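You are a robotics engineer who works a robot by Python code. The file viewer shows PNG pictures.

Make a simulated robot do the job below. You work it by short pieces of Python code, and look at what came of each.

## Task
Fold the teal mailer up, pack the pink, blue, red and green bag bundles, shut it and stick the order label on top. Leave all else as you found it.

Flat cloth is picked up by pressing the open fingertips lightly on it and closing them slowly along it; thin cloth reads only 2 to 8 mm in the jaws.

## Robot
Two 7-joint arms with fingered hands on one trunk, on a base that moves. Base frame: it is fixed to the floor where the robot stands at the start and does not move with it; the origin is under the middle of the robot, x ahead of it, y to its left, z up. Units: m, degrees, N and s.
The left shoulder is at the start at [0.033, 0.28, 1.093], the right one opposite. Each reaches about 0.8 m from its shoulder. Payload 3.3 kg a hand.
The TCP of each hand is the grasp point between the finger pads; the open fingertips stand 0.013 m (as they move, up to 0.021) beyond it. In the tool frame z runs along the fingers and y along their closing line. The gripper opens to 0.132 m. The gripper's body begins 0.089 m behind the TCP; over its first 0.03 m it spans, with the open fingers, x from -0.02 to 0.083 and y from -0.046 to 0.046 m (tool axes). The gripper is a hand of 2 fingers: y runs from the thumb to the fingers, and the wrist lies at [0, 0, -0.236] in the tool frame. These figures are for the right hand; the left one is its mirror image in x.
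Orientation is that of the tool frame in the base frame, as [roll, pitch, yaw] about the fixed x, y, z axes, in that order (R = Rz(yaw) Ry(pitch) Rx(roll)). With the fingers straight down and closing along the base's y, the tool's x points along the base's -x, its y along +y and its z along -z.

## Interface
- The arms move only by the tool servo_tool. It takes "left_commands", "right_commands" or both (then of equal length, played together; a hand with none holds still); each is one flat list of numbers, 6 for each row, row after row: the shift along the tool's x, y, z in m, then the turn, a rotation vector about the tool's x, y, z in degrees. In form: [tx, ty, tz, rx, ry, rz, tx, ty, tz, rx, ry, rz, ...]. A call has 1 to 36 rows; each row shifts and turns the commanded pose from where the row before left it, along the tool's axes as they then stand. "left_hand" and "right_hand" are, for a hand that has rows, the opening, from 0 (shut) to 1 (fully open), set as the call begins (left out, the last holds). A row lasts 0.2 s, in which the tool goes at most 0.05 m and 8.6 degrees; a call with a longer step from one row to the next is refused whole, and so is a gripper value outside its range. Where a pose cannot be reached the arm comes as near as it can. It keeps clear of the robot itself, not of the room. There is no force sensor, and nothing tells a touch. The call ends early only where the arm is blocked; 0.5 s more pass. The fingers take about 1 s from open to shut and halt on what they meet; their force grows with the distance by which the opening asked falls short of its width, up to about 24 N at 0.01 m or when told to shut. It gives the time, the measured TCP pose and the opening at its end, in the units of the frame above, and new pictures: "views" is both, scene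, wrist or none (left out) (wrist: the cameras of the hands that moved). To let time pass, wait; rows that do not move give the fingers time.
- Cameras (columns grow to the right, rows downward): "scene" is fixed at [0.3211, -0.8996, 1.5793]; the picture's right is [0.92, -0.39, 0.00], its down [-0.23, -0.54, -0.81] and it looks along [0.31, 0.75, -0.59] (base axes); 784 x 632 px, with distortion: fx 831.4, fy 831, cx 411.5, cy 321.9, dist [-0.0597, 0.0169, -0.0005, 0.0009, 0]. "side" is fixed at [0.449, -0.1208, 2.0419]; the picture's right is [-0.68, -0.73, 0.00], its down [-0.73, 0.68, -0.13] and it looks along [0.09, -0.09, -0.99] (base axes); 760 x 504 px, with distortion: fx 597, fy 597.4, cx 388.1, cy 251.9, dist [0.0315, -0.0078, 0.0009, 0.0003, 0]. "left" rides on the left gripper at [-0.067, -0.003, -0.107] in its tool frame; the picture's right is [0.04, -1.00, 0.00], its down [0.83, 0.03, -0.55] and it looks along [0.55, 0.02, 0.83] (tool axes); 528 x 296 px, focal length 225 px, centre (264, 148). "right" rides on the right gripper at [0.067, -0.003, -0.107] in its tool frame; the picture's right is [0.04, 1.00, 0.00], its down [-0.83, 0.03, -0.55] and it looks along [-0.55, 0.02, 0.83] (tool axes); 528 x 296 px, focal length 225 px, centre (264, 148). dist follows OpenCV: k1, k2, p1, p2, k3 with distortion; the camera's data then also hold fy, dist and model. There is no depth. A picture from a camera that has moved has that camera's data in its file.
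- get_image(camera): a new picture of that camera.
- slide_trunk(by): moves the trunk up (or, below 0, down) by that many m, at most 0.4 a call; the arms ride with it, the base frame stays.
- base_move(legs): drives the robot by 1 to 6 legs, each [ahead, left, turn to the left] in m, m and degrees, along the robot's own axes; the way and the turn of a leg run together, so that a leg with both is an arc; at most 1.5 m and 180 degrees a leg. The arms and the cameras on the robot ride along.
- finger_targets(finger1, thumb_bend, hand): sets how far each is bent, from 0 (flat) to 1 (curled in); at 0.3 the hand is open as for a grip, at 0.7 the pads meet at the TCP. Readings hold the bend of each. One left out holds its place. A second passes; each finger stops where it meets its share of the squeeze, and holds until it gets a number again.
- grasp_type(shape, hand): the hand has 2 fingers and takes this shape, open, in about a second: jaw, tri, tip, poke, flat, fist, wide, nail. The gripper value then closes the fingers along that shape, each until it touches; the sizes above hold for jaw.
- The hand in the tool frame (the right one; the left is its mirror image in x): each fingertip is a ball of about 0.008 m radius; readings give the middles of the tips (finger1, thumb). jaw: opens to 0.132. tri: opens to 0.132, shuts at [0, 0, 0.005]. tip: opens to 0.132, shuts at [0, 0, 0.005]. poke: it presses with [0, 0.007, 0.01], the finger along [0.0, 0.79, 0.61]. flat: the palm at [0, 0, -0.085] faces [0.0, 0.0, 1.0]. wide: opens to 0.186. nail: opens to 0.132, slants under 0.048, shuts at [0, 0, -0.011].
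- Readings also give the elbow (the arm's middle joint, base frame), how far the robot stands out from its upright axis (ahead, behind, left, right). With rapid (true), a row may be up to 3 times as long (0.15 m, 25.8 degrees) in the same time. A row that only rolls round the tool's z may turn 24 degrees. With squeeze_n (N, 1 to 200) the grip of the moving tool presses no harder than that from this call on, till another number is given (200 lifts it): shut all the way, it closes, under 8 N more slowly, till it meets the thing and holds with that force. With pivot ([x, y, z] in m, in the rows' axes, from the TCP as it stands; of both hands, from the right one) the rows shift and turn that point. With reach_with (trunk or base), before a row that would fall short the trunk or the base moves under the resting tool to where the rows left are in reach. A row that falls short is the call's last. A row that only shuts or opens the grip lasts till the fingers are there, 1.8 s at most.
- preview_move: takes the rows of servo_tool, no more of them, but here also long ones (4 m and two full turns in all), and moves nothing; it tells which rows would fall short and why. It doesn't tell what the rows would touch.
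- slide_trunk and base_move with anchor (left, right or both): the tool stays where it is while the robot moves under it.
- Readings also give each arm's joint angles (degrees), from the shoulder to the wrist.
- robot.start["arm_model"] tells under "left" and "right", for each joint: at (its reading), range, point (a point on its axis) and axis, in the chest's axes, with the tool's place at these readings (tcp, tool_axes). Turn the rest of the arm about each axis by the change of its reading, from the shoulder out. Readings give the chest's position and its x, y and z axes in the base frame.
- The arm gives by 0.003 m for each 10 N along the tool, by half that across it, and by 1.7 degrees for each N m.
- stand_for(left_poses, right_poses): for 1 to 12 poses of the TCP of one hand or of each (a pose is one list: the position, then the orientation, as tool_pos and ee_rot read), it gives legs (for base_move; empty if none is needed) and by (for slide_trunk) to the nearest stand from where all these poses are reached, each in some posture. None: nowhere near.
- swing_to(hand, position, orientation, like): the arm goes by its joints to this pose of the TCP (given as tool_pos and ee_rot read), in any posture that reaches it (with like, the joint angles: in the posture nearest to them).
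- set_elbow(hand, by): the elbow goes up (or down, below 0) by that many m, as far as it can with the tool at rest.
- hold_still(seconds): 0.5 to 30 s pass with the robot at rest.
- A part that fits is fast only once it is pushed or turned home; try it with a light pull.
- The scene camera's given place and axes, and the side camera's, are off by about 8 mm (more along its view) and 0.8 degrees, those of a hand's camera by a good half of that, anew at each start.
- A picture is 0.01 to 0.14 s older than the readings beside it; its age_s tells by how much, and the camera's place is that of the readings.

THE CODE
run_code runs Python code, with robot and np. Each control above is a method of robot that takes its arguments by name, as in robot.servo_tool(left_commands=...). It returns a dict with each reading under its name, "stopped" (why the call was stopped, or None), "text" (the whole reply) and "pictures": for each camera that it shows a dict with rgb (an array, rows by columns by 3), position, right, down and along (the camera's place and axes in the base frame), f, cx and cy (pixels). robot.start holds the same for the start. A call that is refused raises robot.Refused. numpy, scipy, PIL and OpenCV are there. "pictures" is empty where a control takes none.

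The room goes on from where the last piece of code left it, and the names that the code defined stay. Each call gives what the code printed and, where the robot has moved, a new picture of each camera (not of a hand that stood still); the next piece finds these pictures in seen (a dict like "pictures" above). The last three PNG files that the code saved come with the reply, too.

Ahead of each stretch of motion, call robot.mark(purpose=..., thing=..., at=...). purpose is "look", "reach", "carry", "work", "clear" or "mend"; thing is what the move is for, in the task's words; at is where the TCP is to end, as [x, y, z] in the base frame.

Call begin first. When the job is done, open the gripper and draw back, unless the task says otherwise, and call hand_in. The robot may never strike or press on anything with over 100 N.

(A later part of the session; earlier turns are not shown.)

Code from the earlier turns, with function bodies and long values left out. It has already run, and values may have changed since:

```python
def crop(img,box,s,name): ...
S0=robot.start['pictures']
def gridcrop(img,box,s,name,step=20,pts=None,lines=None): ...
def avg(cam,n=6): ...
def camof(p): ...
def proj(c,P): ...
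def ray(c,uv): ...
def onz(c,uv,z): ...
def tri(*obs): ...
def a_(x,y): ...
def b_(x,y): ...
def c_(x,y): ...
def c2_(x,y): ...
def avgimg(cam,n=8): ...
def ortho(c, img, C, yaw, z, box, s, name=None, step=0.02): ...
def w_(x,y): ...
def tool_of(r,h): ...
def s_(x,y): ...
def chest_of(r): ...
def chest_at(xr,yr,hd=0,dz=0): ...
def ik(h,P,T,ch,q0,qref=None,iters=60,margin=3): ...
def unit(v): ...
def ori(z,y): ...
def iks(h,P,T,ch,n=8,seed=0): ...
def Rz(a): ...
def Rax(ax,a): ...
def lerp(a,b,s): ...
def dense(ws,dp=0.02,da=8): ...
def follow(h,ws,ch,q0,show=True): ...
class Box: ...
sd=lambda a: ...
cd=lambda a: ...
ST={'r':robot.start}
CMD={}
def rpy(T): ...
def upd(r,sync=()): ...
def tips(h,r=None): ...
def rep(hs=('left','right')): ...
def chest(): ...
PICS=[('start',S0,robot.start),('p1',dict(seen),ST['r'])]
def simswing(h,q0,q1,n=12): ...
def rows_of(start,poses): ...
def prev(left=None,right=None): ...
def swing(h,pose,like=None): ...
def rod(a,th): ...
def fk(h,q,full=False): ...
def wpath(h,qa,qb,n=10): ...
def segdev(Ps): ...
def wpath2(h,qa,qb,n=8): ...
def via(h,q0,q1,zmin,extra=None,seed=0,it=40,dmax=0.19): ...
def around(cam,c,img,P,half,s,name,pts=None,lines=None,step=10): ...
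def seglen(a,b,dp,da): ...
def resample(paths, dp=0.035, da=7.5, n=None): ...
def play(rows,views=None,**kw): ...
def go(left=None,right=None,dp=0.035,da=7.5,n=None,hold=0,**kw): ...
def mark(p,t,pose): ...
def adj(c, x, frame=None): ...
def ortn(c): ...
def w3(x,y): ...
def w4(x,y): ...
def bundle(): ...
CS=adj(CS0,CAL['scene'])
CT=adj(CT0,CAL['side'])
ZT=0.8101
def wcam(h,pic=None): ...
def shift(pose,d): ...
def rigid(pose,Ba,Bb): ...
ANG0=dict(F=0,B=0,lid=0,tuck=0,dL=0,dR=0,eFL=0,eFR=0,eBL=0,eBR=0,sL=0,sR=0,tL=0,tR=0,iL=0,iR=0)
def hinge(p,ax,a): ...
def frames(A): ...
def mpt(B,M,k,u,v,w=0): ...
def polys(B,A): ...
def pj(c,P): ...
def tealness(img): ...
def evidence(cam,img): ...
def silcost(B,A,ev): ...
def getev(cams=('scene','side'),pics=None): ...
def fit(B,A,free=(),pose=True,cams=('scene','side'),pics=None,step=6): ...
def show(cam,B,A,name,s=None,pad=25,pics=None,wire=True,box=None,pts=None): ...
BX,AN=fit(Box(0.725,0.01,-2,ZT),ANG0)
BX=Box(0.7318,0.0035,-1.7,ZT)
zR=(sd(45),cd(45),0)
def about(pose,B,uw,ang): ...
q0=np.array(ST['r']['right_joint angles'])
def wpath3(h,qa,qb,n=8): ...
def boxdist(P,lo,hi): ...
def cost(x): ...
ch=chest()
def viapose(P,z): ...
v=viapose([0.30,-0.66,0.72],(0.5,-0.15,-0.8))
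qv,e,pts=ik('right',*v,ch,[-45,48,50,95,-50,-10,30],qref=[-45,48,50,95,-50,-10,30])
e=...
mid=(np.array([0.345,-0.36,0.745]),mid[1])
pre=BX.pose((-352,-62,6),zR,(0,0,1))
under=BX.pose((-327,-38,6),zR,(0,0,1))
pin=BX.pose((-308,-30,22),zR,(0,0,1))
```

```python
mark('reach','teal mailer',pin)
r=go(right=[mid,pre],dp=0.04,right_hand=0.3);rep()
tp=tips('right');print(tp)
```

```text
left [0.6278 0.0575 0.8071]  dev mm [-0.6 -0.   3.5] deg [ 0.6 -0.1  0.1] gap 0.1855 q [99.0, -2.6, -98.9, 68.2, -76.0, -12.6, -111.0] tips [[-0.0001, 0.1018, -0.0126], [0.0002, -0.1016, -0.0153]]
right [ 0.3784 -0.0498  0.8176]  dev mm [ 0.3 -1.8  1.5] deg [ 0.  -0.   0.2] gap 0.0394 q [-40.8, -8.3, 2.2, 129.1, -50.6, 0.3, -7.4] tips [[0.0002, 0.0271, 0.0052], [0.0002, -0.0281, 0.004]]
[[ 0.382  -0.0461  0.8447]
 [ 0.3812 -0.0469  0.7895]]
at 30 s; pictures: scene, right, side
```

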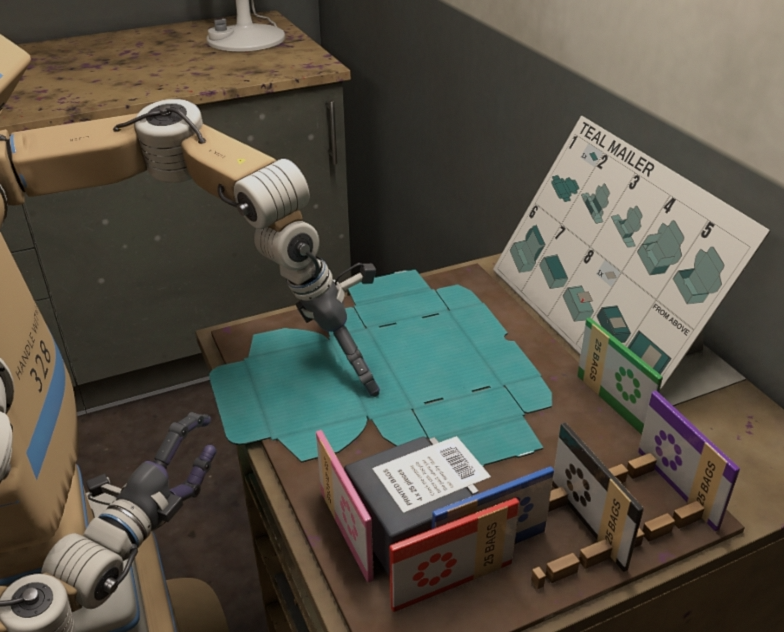

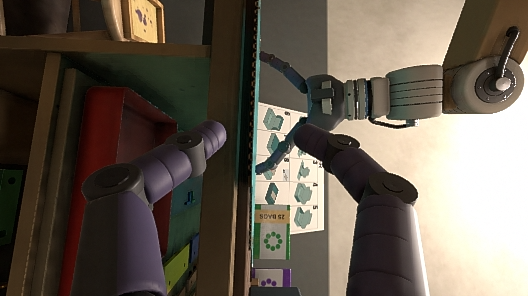

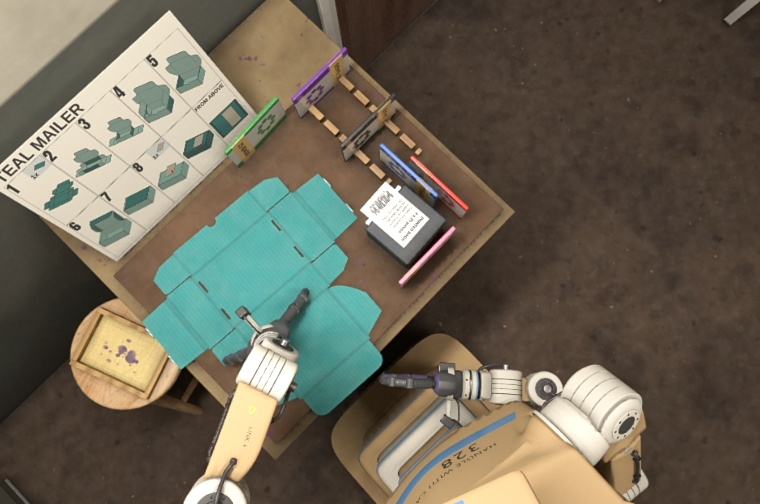

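```python
PICS.append(('p6',dict(seen),ST['r']))
tp=tips('right');p,R=tool_of(ST['r'],'right')
print(around('scene',CS,seen['scene']['rgb'],p-R[:,2]*0.04,65,9,'a.png',pts=proj(CS,tp)),proj(CS,tp))
print(around('side',CT,seen['side']['rgb'],p,45,11,'b.png',pts=proj(CT,tp)),proj(CT,tp))
show('right',BX,AN,'c.png',s=3,pts=tp)
```

```text
(121, 391, 251, 521) [[203.6142 418.867 ]
 [209.0528 449.721 ]]
(341, 333, 431, 423) [[384.1077 379.3841]
 [384.8636 377.1371]]
at 30 s; pictures: a.png, b.png, c.png
```

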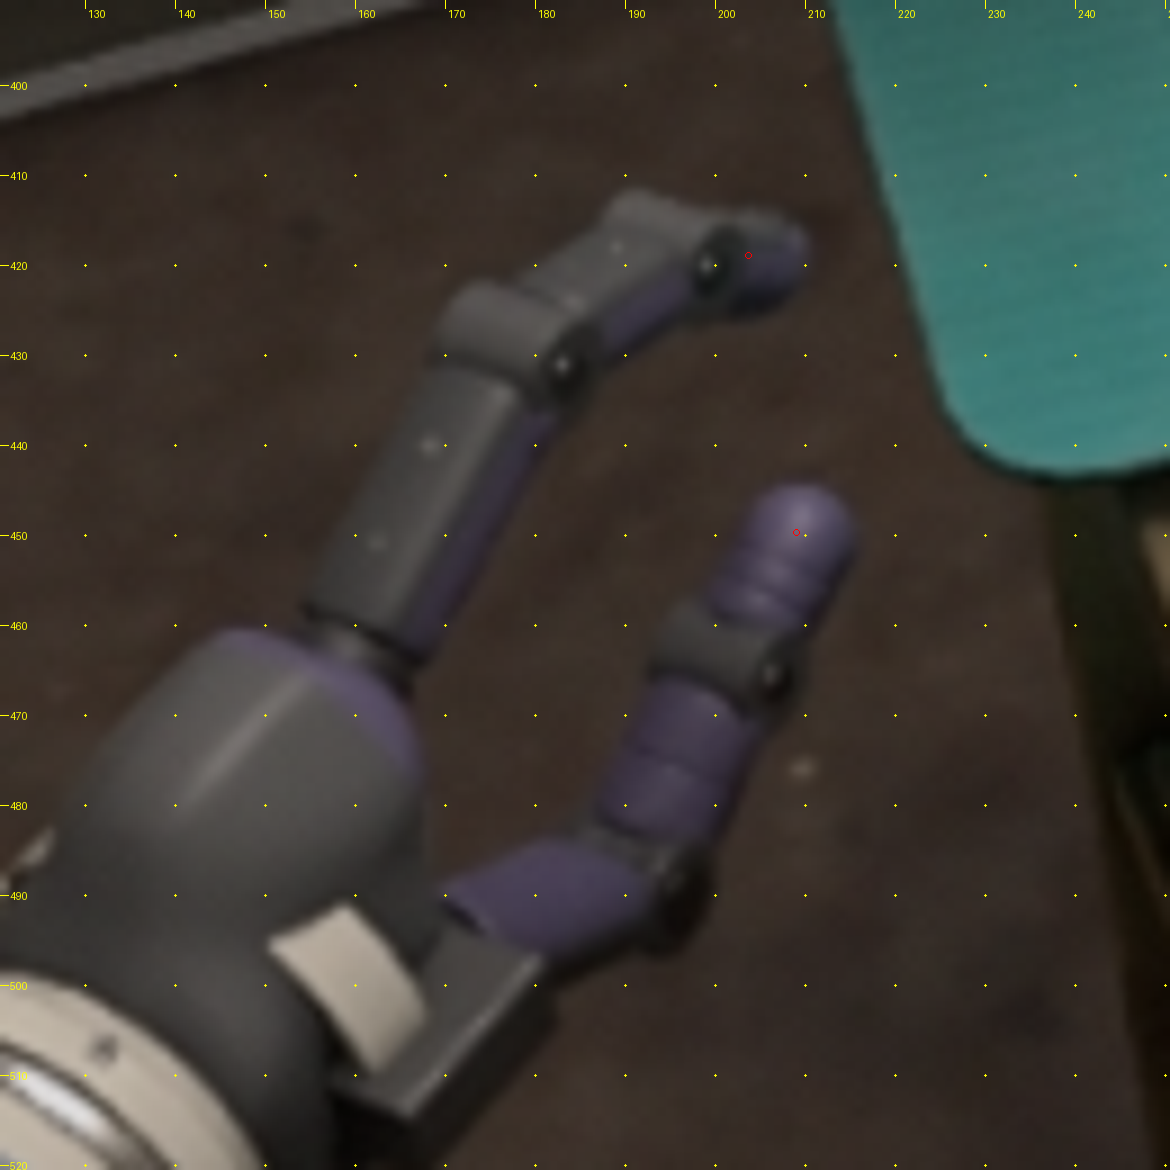

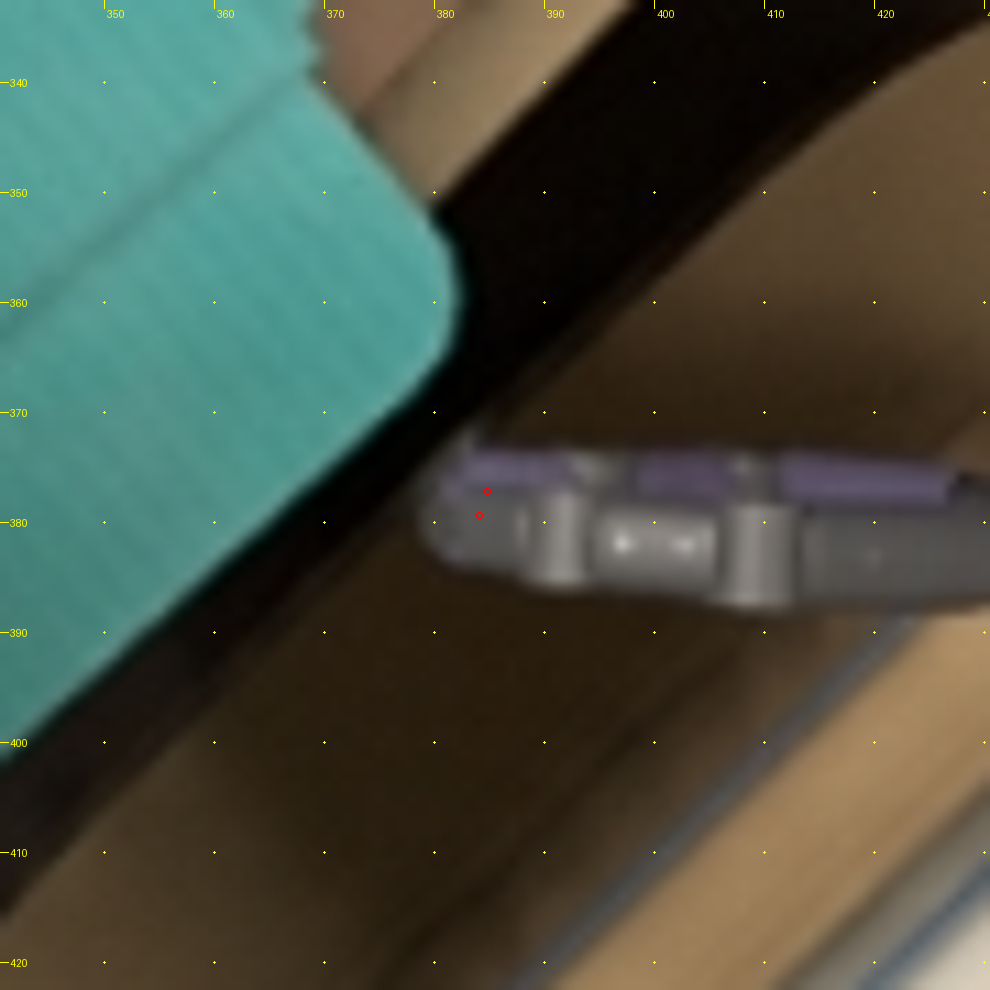

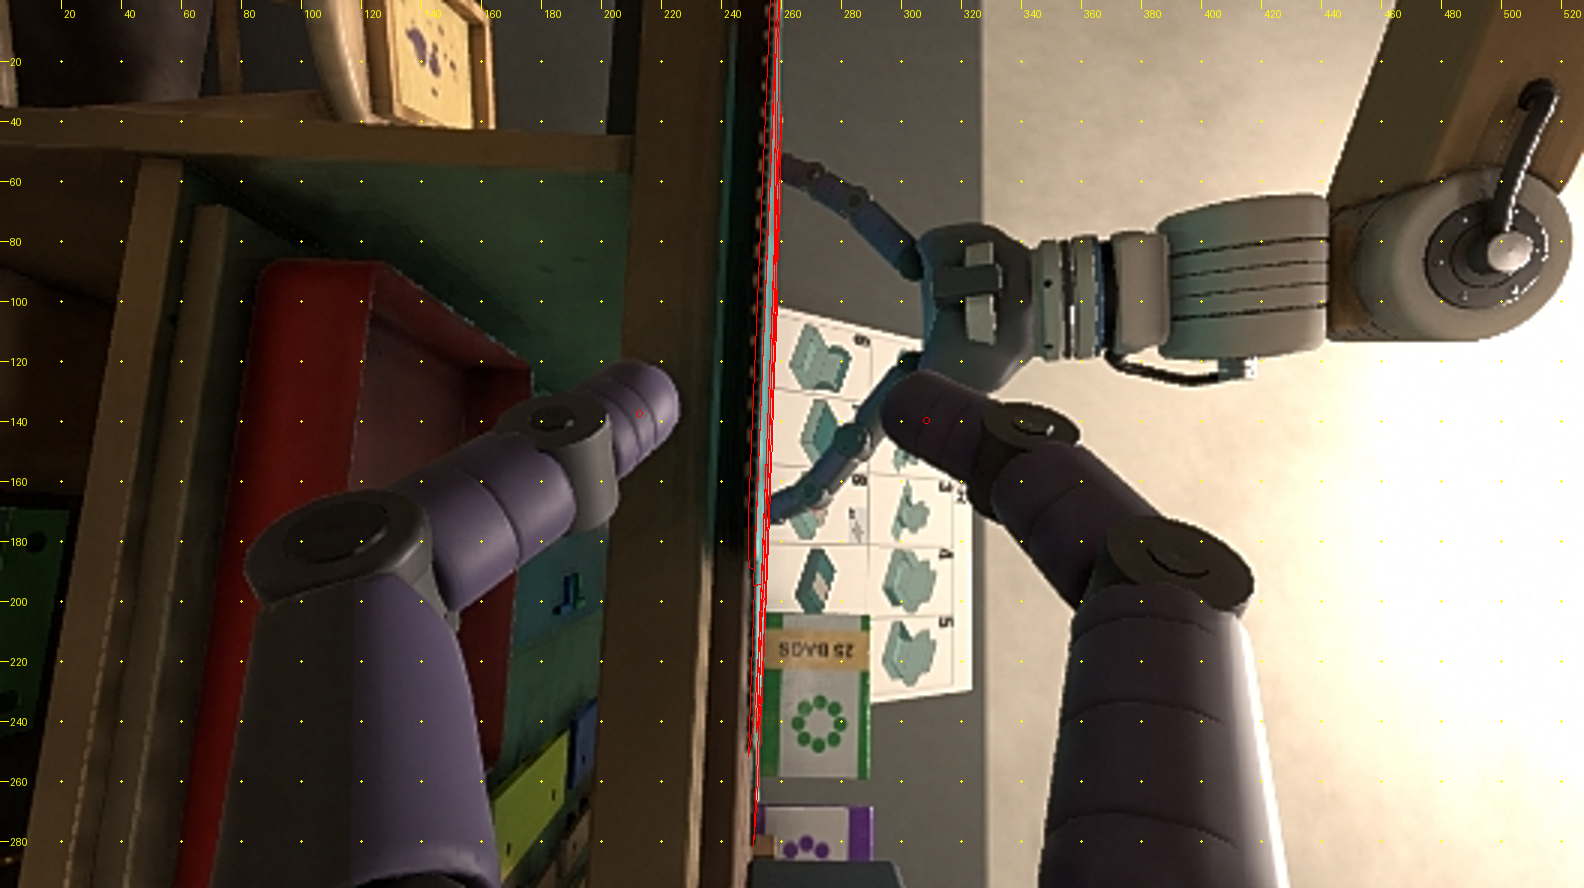

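```python
T=pre[1]
w=[(np.array([0.4075,-0.018,0.816]),T),(np.array([0.4085,-0.016,0.843]),T),(np.array([0.421,-0.006,0.845]),T)]
r=go(right=w,dp=0.014);rep(['right']);print(tips('right'))
```

```text
right [ 0.4211 -0.0061  0.844 ]  dev mm [ 0.1 -0.1 -1. ] deg [-0.1 -0.1  0.1] gap 0.0383 q [-32.0, -8.4, -11.1, 128.8, -38.8, -11.8, -7.7] tips [[0.0002, 0.0271, 0.0052], [-0.0008, -0.0292, 0.005]]
[[ 0.4247 -0.0023  0.8711]
 [ 0.4253 -0.0033  0.8148]]
at 31 s; pictures: scene, right, side
```

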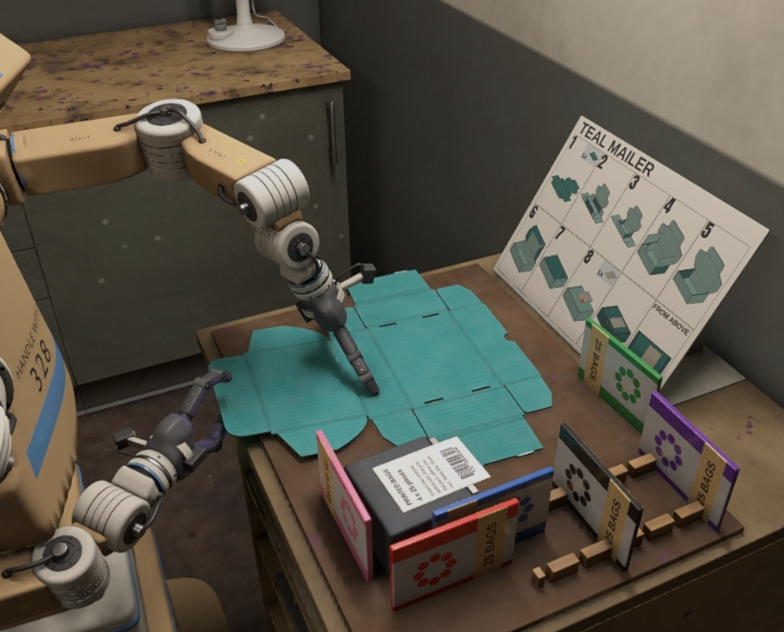

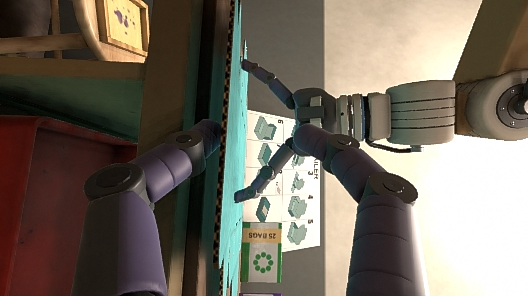

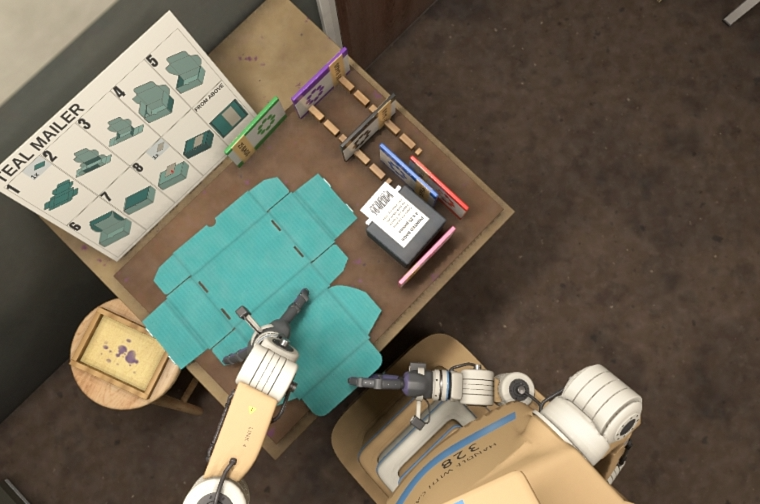

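```python
pp=CMD['right']
r=play({'right':[shift(pp,[0,0,-0.002*i]) for i in range(1,5)]+[shift(pp,[0,0,-0.008])]*2},right_hand=0.0);rep(['right'])
B1=Box(0.708,0.040,-1.0,ZT)
HZ,HY=(0.4,-0.535,-0.743),(-0.446,0.594,-0.668)
hold=B1.pose((42,95,20),HZ,HY)
mark('clear','teal mailer',shift(hold,[0,0,0.04]))
r=go(left=[shift(CMD['left'],[0,0,0.025])],dp=0.02)
pp=CMD['right']
mark('work','teal mailer',shift(pp,[-0.005,0.036,0]))
lw=[lerp(CMD['left'],shift(hold,[0,0,0.05]),0.5),shift(hold,[0,0,0.045])]
prev(left=lw,right=[shift(pp,[0,0.02,0]),shift(pp,[-0.005,0.036,0])])
r=go(left=lw,right=[shift(pp,[0,0.02,0]),shift(pp,[-0.005,0.036,0])],left_hand=0.0,n=9);rep()
```

```text
right [ 0.4212 -0.0054  0.8372]  dev mm [0.2 0.6 0.2] deg [ 0.  -0.   0.1] gap 0.0184 q [-31.9, -8.1, -10.8, 127.3, -38.7, -10.5, -8.2] tips [[0.0002, 0.0071, 0.0052], [-0.0006, -0.0276, 0.0042]]
every row is in reach
left fingertips at the last pose, as now bent (base frame): [[0.702, 0.203, 0.815], [0.79, 0.081, 0.955]]
right fingertips at the last pose, as now bent (base frame): [[0.416, 0.03, 0.832], [0.417, 0.031, 0.819]]
left [0.7511 0.1367 0.8737]  dev mm [-0.6  2.4 -1.4] deg [0.1 0.4 0.1] gap 0.1278 q [95.8, 18.1, -90.9, 44.4, -52.8, 19.5, -110.5] tips [[0.0004, 0.0633, 0.0082], [0.0003, -0.0624, 0.0091]]
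right [0.4152 0.0299 0.837 ]  dev mm [-0.8 -0.1  0. ] deg [0.  0.1 0.1] gap 0.011 q [-32.0, -7.6, -21.5, 124.4, -28.5, -11.0, -15.0] tips [[-0.0008, -0.0058, 0.0], [-0.0005, -0.0177, 0.0031]]
at 37 s; pictures: scene, right, left, side
```

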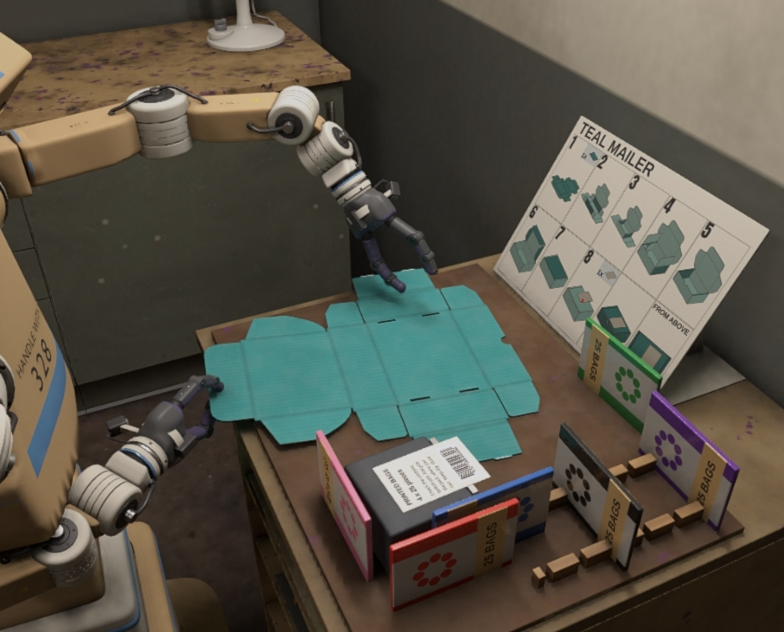

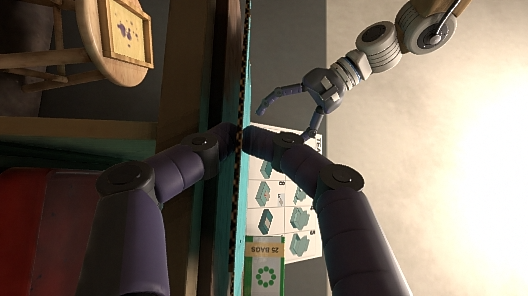

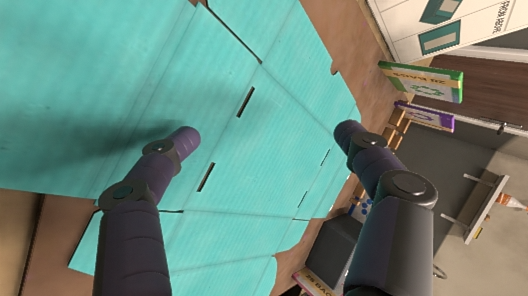

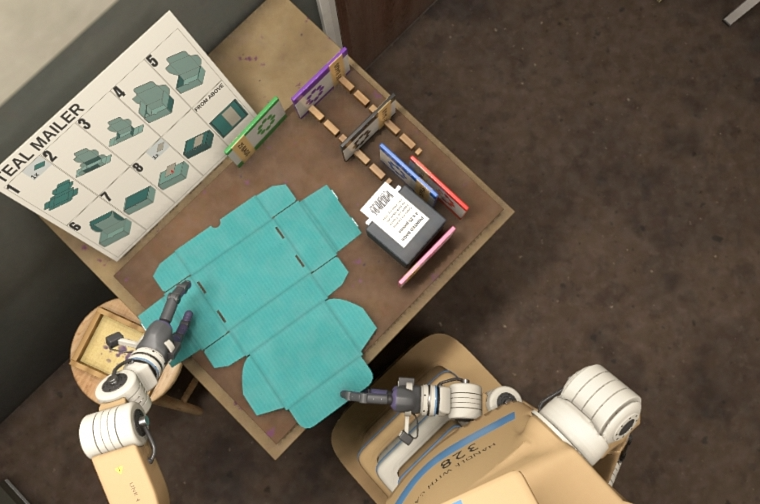

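```python
print(ST['r']['text'])
print(tips('left'),tips('right'))
BX,AN=fit(Box(0.725,0.01,-7,ZT),ANG0,free=('B','lid','tuck'))
show('side',BX,AN,'a.png');show('scene',BX,AN,'b.png',pts=np.vstack([tips('left'),tips('right')]))
gridcrop(seen['right']['rgb'],(160,80,360,230),6,'c.png',pts=pj(wcam('right'),tips('right')))
```

```text
clock: 37.0
left_tool_pos: [0.7511, 0.1367, 0.8737]
left_ee_rot: [-138.4, -0.3, -144.1]
left_finger_gap: 0.1278
left_shape: wide
left_bend: [0.36, 0.31]
left_fingertips: [[0.0004, 0.0633, 0.0082], [0.0003, -0.0624, 0.0091]]
left_joint angles: [95.8, 18.1, -90.9, 44.4, -52.8, 19.5, -110.5]
left_elbow: [0.4268, 0.3444, 1.1023]
right_tool_pos: [0.4152, 0.0299, 0.837]
right_ee_rot: [90.1, -0.1, 133.4]
right_finger_gap: 0.011
right_shape: jaw
right_bend: [0.76, 0.62]
right_fingertips: [[-0.0008, -0.0058, 0.0], [-0.0005, -0.0177, 0.0031]]
right_joint angles: [-32.0, -7.6, -21.5, 124.4, -28.5, -11.0, -15.0]
right_elbow: [-0.0057, -0.2292, 0.8445]
left joints allow a turn about the tool's z of: [110.0, -360.0]
right joints allow a turn about the tool's z of: [0.0, -160.0]
trunk travel left (down, up): [-0.375, 0.386]
robot x, y, heading: [0.1079, 0.001, -0.3]
stands out: [0.688, 0.296, 0.406, 0.338]
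chest position: [0.1249, 0.0003, 1.0936]
chest axes: [[0.9978, 0.0009, -0.0664], [-0.001, 1.0, -0.0007], [0.0664, 0.0008, 0.9978]]
[[0.726  0.1703 0.8255]
 [0.7819 0.0939 0.9083]] [[0.4157 0.0293 0.8312]
 [0.4178 0.0317 0.8193]]
box [0.7242 0.0122] -7.0 {'B': 3.0, 'lid': 0.0, 'tuck': 1.1}
at 37 s; pictures: a.png, b.png, c.png
```

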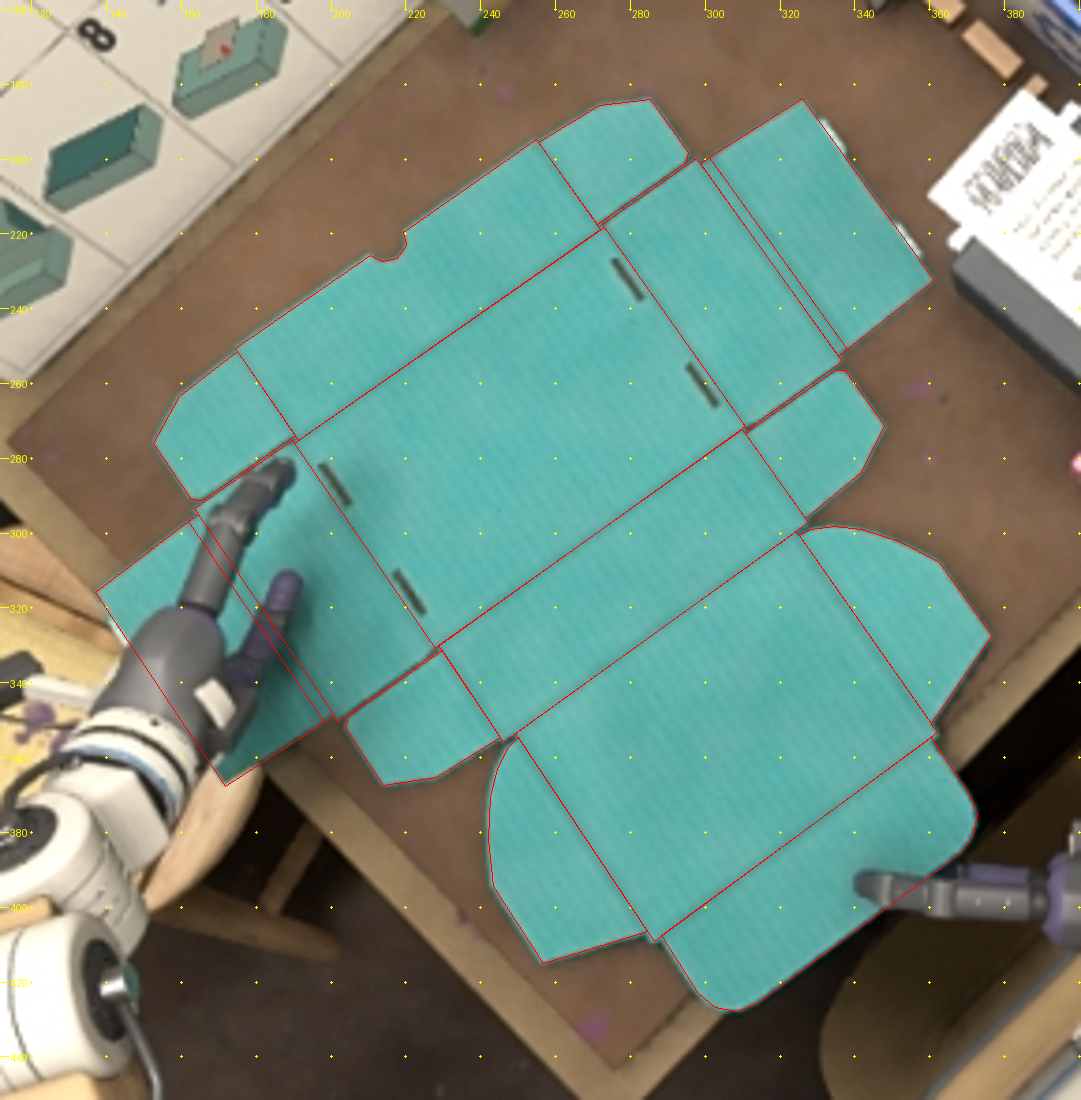

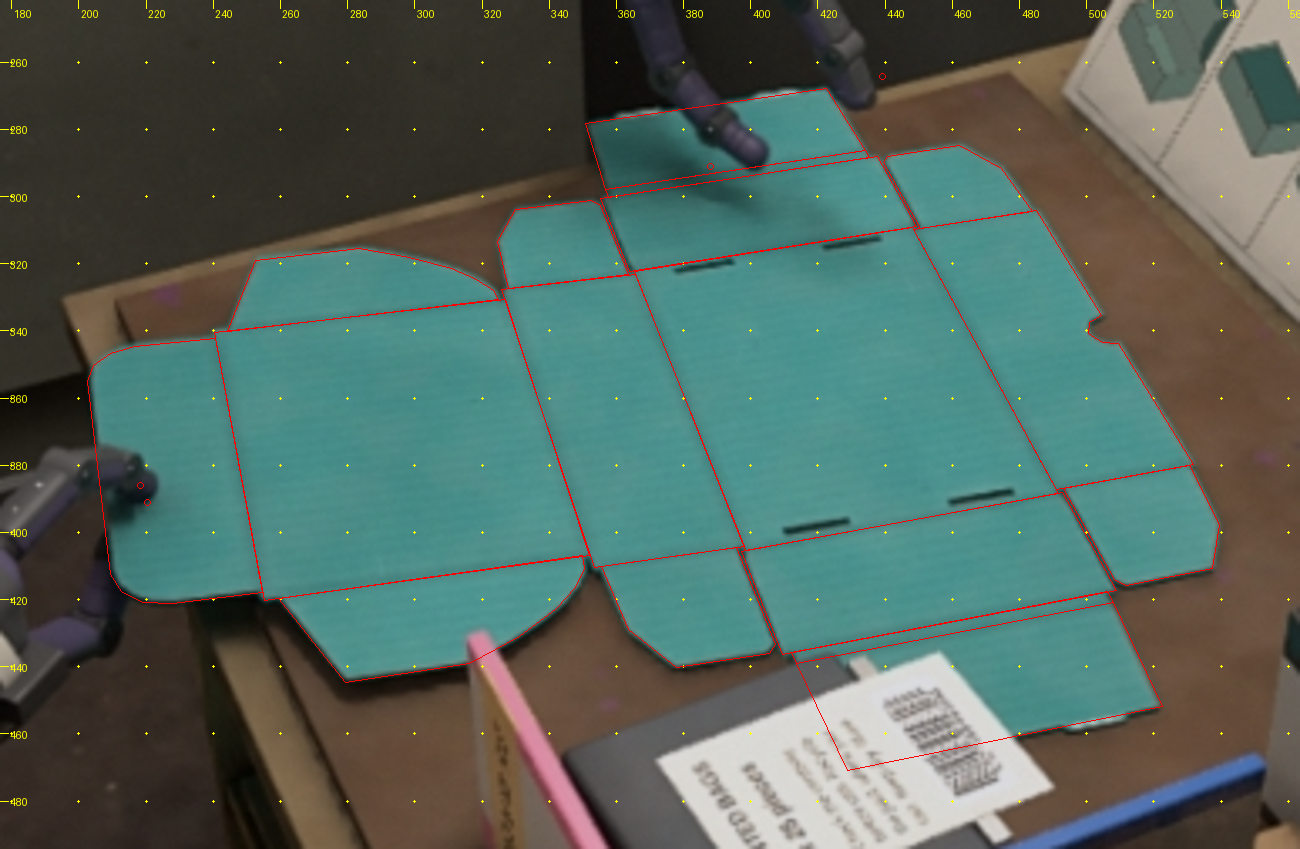

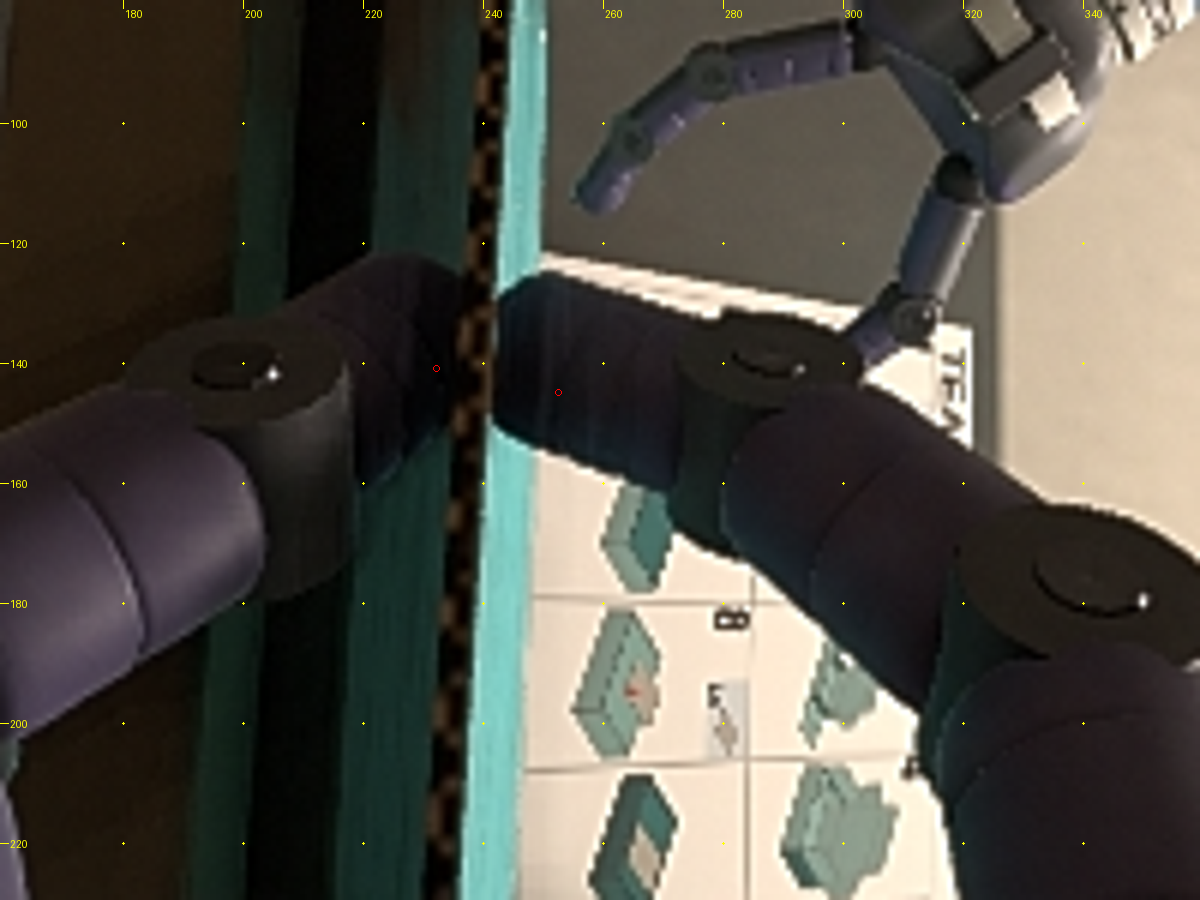

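```python
pp=CMD['right']
w=[shift(pp,[0.004,0.058,0])]
mark('work','teal mailer',w[-1])
prev(right=w)
r=go(right=w,dp=0.015);rep()
BX,AN=fit(Box(0.722,0.022,-15,ZT),AN,free=('B',))
P=polys(BX,AN);print(P['iR'])
```

```text
every row is in reach
right fingertips at the last pose, as now bent (base frame): [[0.42, 0.087, 0.832], [0.422, 0.089, 0.819]]
left [0.7508 0.1362 0.8734]  dev mm [-0.9  1.9 -1.7] deg [-0.   0.1 -0.1] gap 0.0206 q [95.6, 18.5, -90.5, 45.1, -52.6, 19.1, -110.5] tips [[0.0008, 0.0168, 0.0049], [-0.0001, -0.02, 0.0045]]
right [0.4192 0.0886 0.8373]  dev mm [-0.8  0.6  0.3] deg [-0.1  0.  -0. ] gap 0.0106 q [-24.6, -6.3, -39.1, 116.5, -9.0, -10.6, -20.7] tips [[-0.0008, -0.0058, 0.0], [0.0, -0.0182, 0.0023]]
box [0.7242 0.0122] -7.0 {'B': 3.0}
[[ 0.7696 -0.1681  0.8101]
 [ 0.7591 -0.2288  0.8101]
 [ 0.6321 -0.2132  0.8101]
 [ 0.6366 -0.1518  0.8101]]
at 41 s; pictures: scene, right, left, side
```

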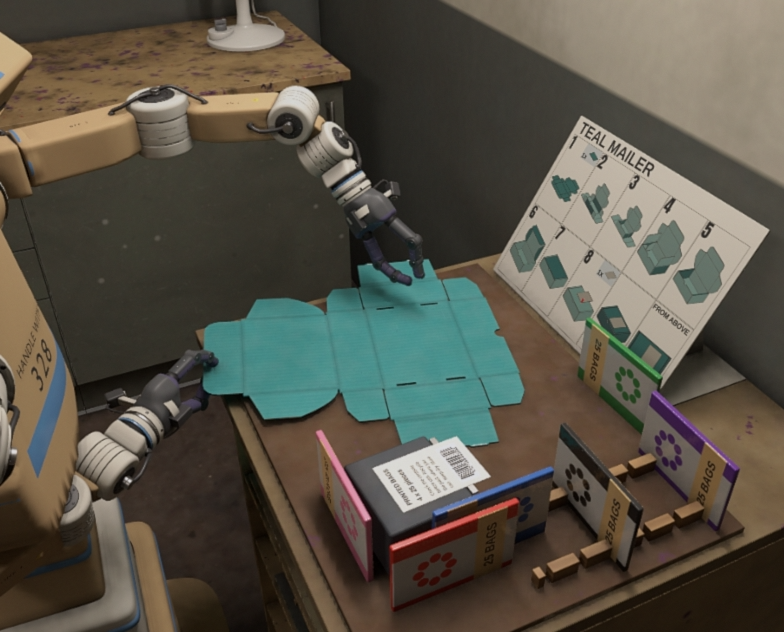

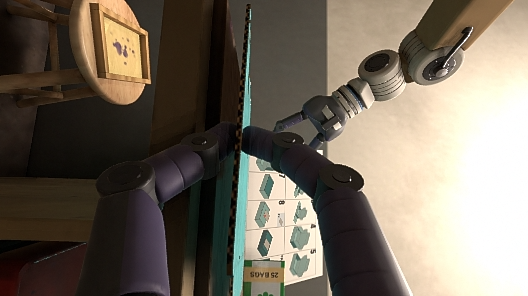

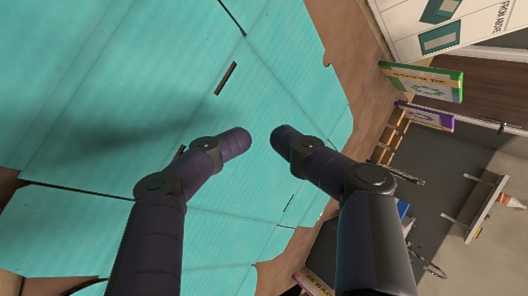

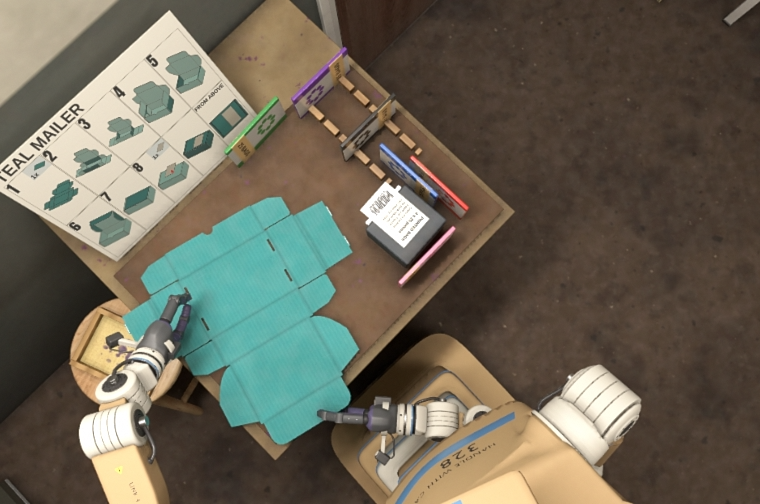

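```python
def snap(cams=('scene','side','left','right')):
    global seen
    s=dict(seen)
    for c in cams: s[c]=robot.get_image(camera=c)['pictures'][c]
    seen=s;return s
BX,AN=fit(Box(0.722,0.04,-12,ZT),AN,free=('B',))
P=polys(BX,AN);print(P['iR'],BX.loc(tips('right').mean(0)))
```

```text
box [0.7258 0.0445] -12.0 {'B': 3.0}
[[ 0.7552 -0.1391  0.8101]
 [ 0.7395 -0.1987  0.8101]
 [ 0.6143 -0.1721  0.8101]
 [ 0.6241 -0.1113  0.8101]] [-308.0312  -19.9104   15.1987]
at 41 s; pictures: none, as the robot has not moved
```

```python
mark('work','teal mailer',shift(CMD['right'],[-0.21,-0.02,0]))
r=upd(robot.base_move(legs=[[-0.21,-0.02,0]]),('left','right'));print(r['text'])
snap();BX,AN=fit(Box(0.515,0.075,-3,ZT),AN,free=('B','lid'))
```

```text
clock: 42.7
left_tool_pos: [0.5455, 0.1165, 0.8752]
left_ee_rot: [-138.1, -0.2, -144.3]
left_finger_gap: 0.0003
left_shape: wide
left_bend: [0.71, 0.71]
left_fingertips: [[0.0007, 0.005, 0.0046], [-0.001, -0.0058, 0.0034]]
left_joint angles: [95.6, 18.5, -90.5, 45.2, -52.6, 19.1, -110.5]
left_elbow: [0.2233, 0.3255, 1.1018]
right_tool_pos: [0.214, 0.069, 0.8367]
right_ee_rot: [90.1, 0.0, 133.6]
right_finger_gap: 0.0106
right_shape: jaw
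right_bend: [0.76, 0.62]
right_fingertips: [[-0.0008, -0.0058, 0.0], [0.0, -0.0182, 0.0023]]
right_joint angles: [-24.5, -6.2, -39.0, 116.5, -9.2, -10.8, -20.5]
right_elbow: [-0.1801, -0.2531, 0.8325]
trunk travel left (down, up): [-0.375, 0.386]
robot x, y, heading: [-0.0971, -0.0212, 0.2]
stands out: [0.672, 0.298, 0.408, 0.337]
chest position: [-0.0798, -0.0192, 1.0933]
chest axes: [[0.9978, 0.0009, -0.0662], [-0.0009, 1.0, -0.0009], [0.0662, 0.0009, 0.9978]]
box [0.5236 0.0698] -3.5 {'B': 3.8, 'lid': -0.8}
at 43 s; pictures: scene, right, left, side
```

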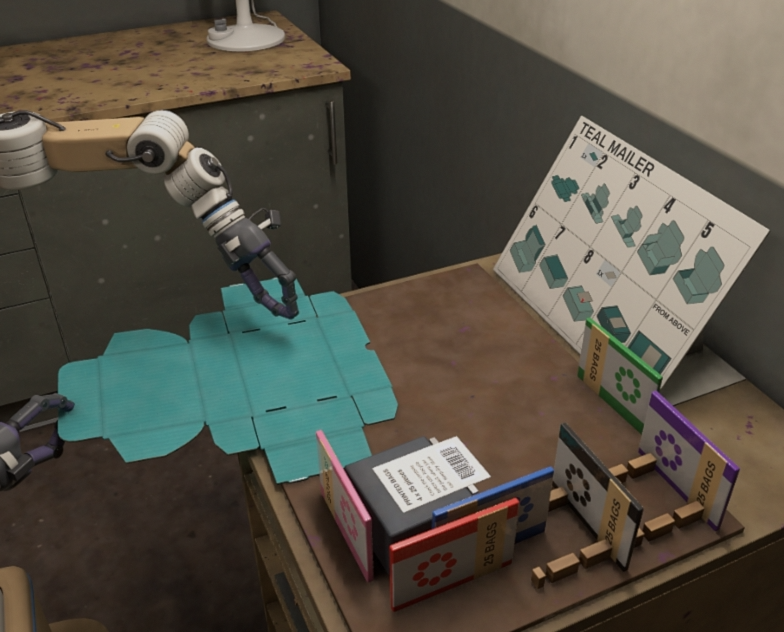

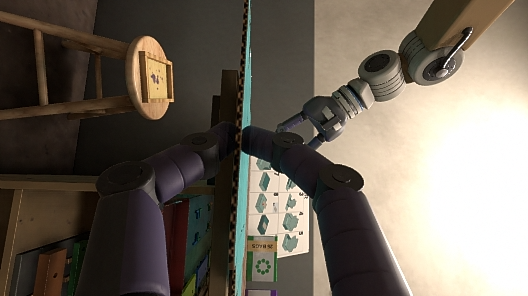

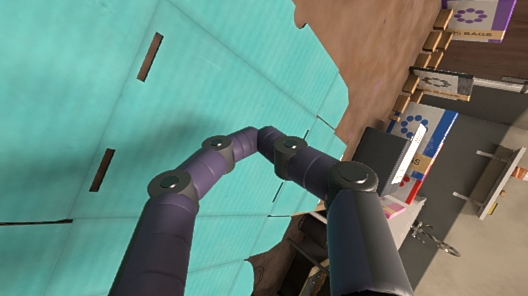

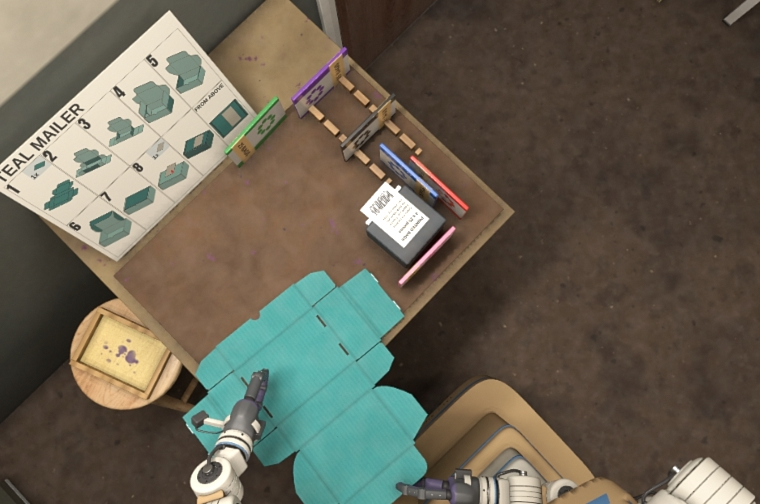

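```python
PICS.append(('p8',dict(seen),ST['r']))
def discs(h,pic,r,uvs,x=0.0108):
    c=wcam(h,pic);p,R=tool_of(r,h);o=R.T@(c['pos']-p);s=1 if h=='right' else -1
    for uv in uvs:
        d=R.T@ray(c,uv);print('   ',((o+d*(s*x-o[0])/d[0])*1000).round(1),end='')
    print(r[h+'_fingertips'])
PD={n:(p,r) for n,p,r in PICS}
discs('right',PD['p6'][0]['right'],PD['p6'][1],[w3(335,533),w3(553,420),w3(1030,422),w3(1180,552)])
discs('left',seen['left'],ST['r'],[(168,181),(219,145),(290,145),(351,173)])
discs('left',PD['p3'][0]['left'],PD['p3'][1],[w3(290,605),w3(387,459),w3(1151,427),w3(1280,567)])
discs('left',PD['p5'][0]['left'],PD['p5'][1],[(59,219),(59,174),(480,162),(457,203)])
discs('left',S0['left'],robot.start,[w3(305,598),w3(350,462),w3(1203,426),w3(1232,553)])
gridcrop(seen['scene']['rgb'],(200,200,330,340),8,'a.png',pts=pj(CS,tips('left')))
gridcrop(seen['left']['rgb'],(140,100,400,230),5,'b.png',pts=pj(wcam('left'),tips('left')))
```

```text
[ 10.8 -55.2 -43.8]    [ 10.8 -36.9 -16.2]    [ 10.8  40.  -11.6]    [ 10.8  50.3 -42.4][[0.0002, 0.0271, 0.0052], [0.0002, -0.0281, 0.004]]
    [-10.8  33.9 -41.6]    [-10.8  18.  -16.9]    [-10.8 -15.7 -19.5]    [-10.8 -36.9 -41. ][[0.0007, 0.005, 0.0046], [-0.001, -0.0058, 0.0034]]
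    [-10.8  57.7 -51.2]    [-10.8  61.5 -20.1]    [-10.8 -58.8 -19.7]    [-10.8 -59.9 -50.9][[0.0001, 0.0595, 0.0062], [0.0008, -0.0603, 0.0047]]
    [-10.8  65.4 -58.3]    [-10.8  84.1 -34.1]    [-10.8 -88.5 -37.3]    [-10.8 -65.2 -57.6][[0.0, 0.0991, -0.0115], [0.0, -0.1007, -0.0141]]
    [-10.8  57.  -49.7]    [-10.8  68.  -19.5]    [-10.8 -68.2 -19.3]    [-10.8 -57.3 -47.9][[-0.0004, 0.0743, 0.0051], [-0.0002, -0.075, 0.0046]]
at 43 s; pictures: a.png, b.png
```

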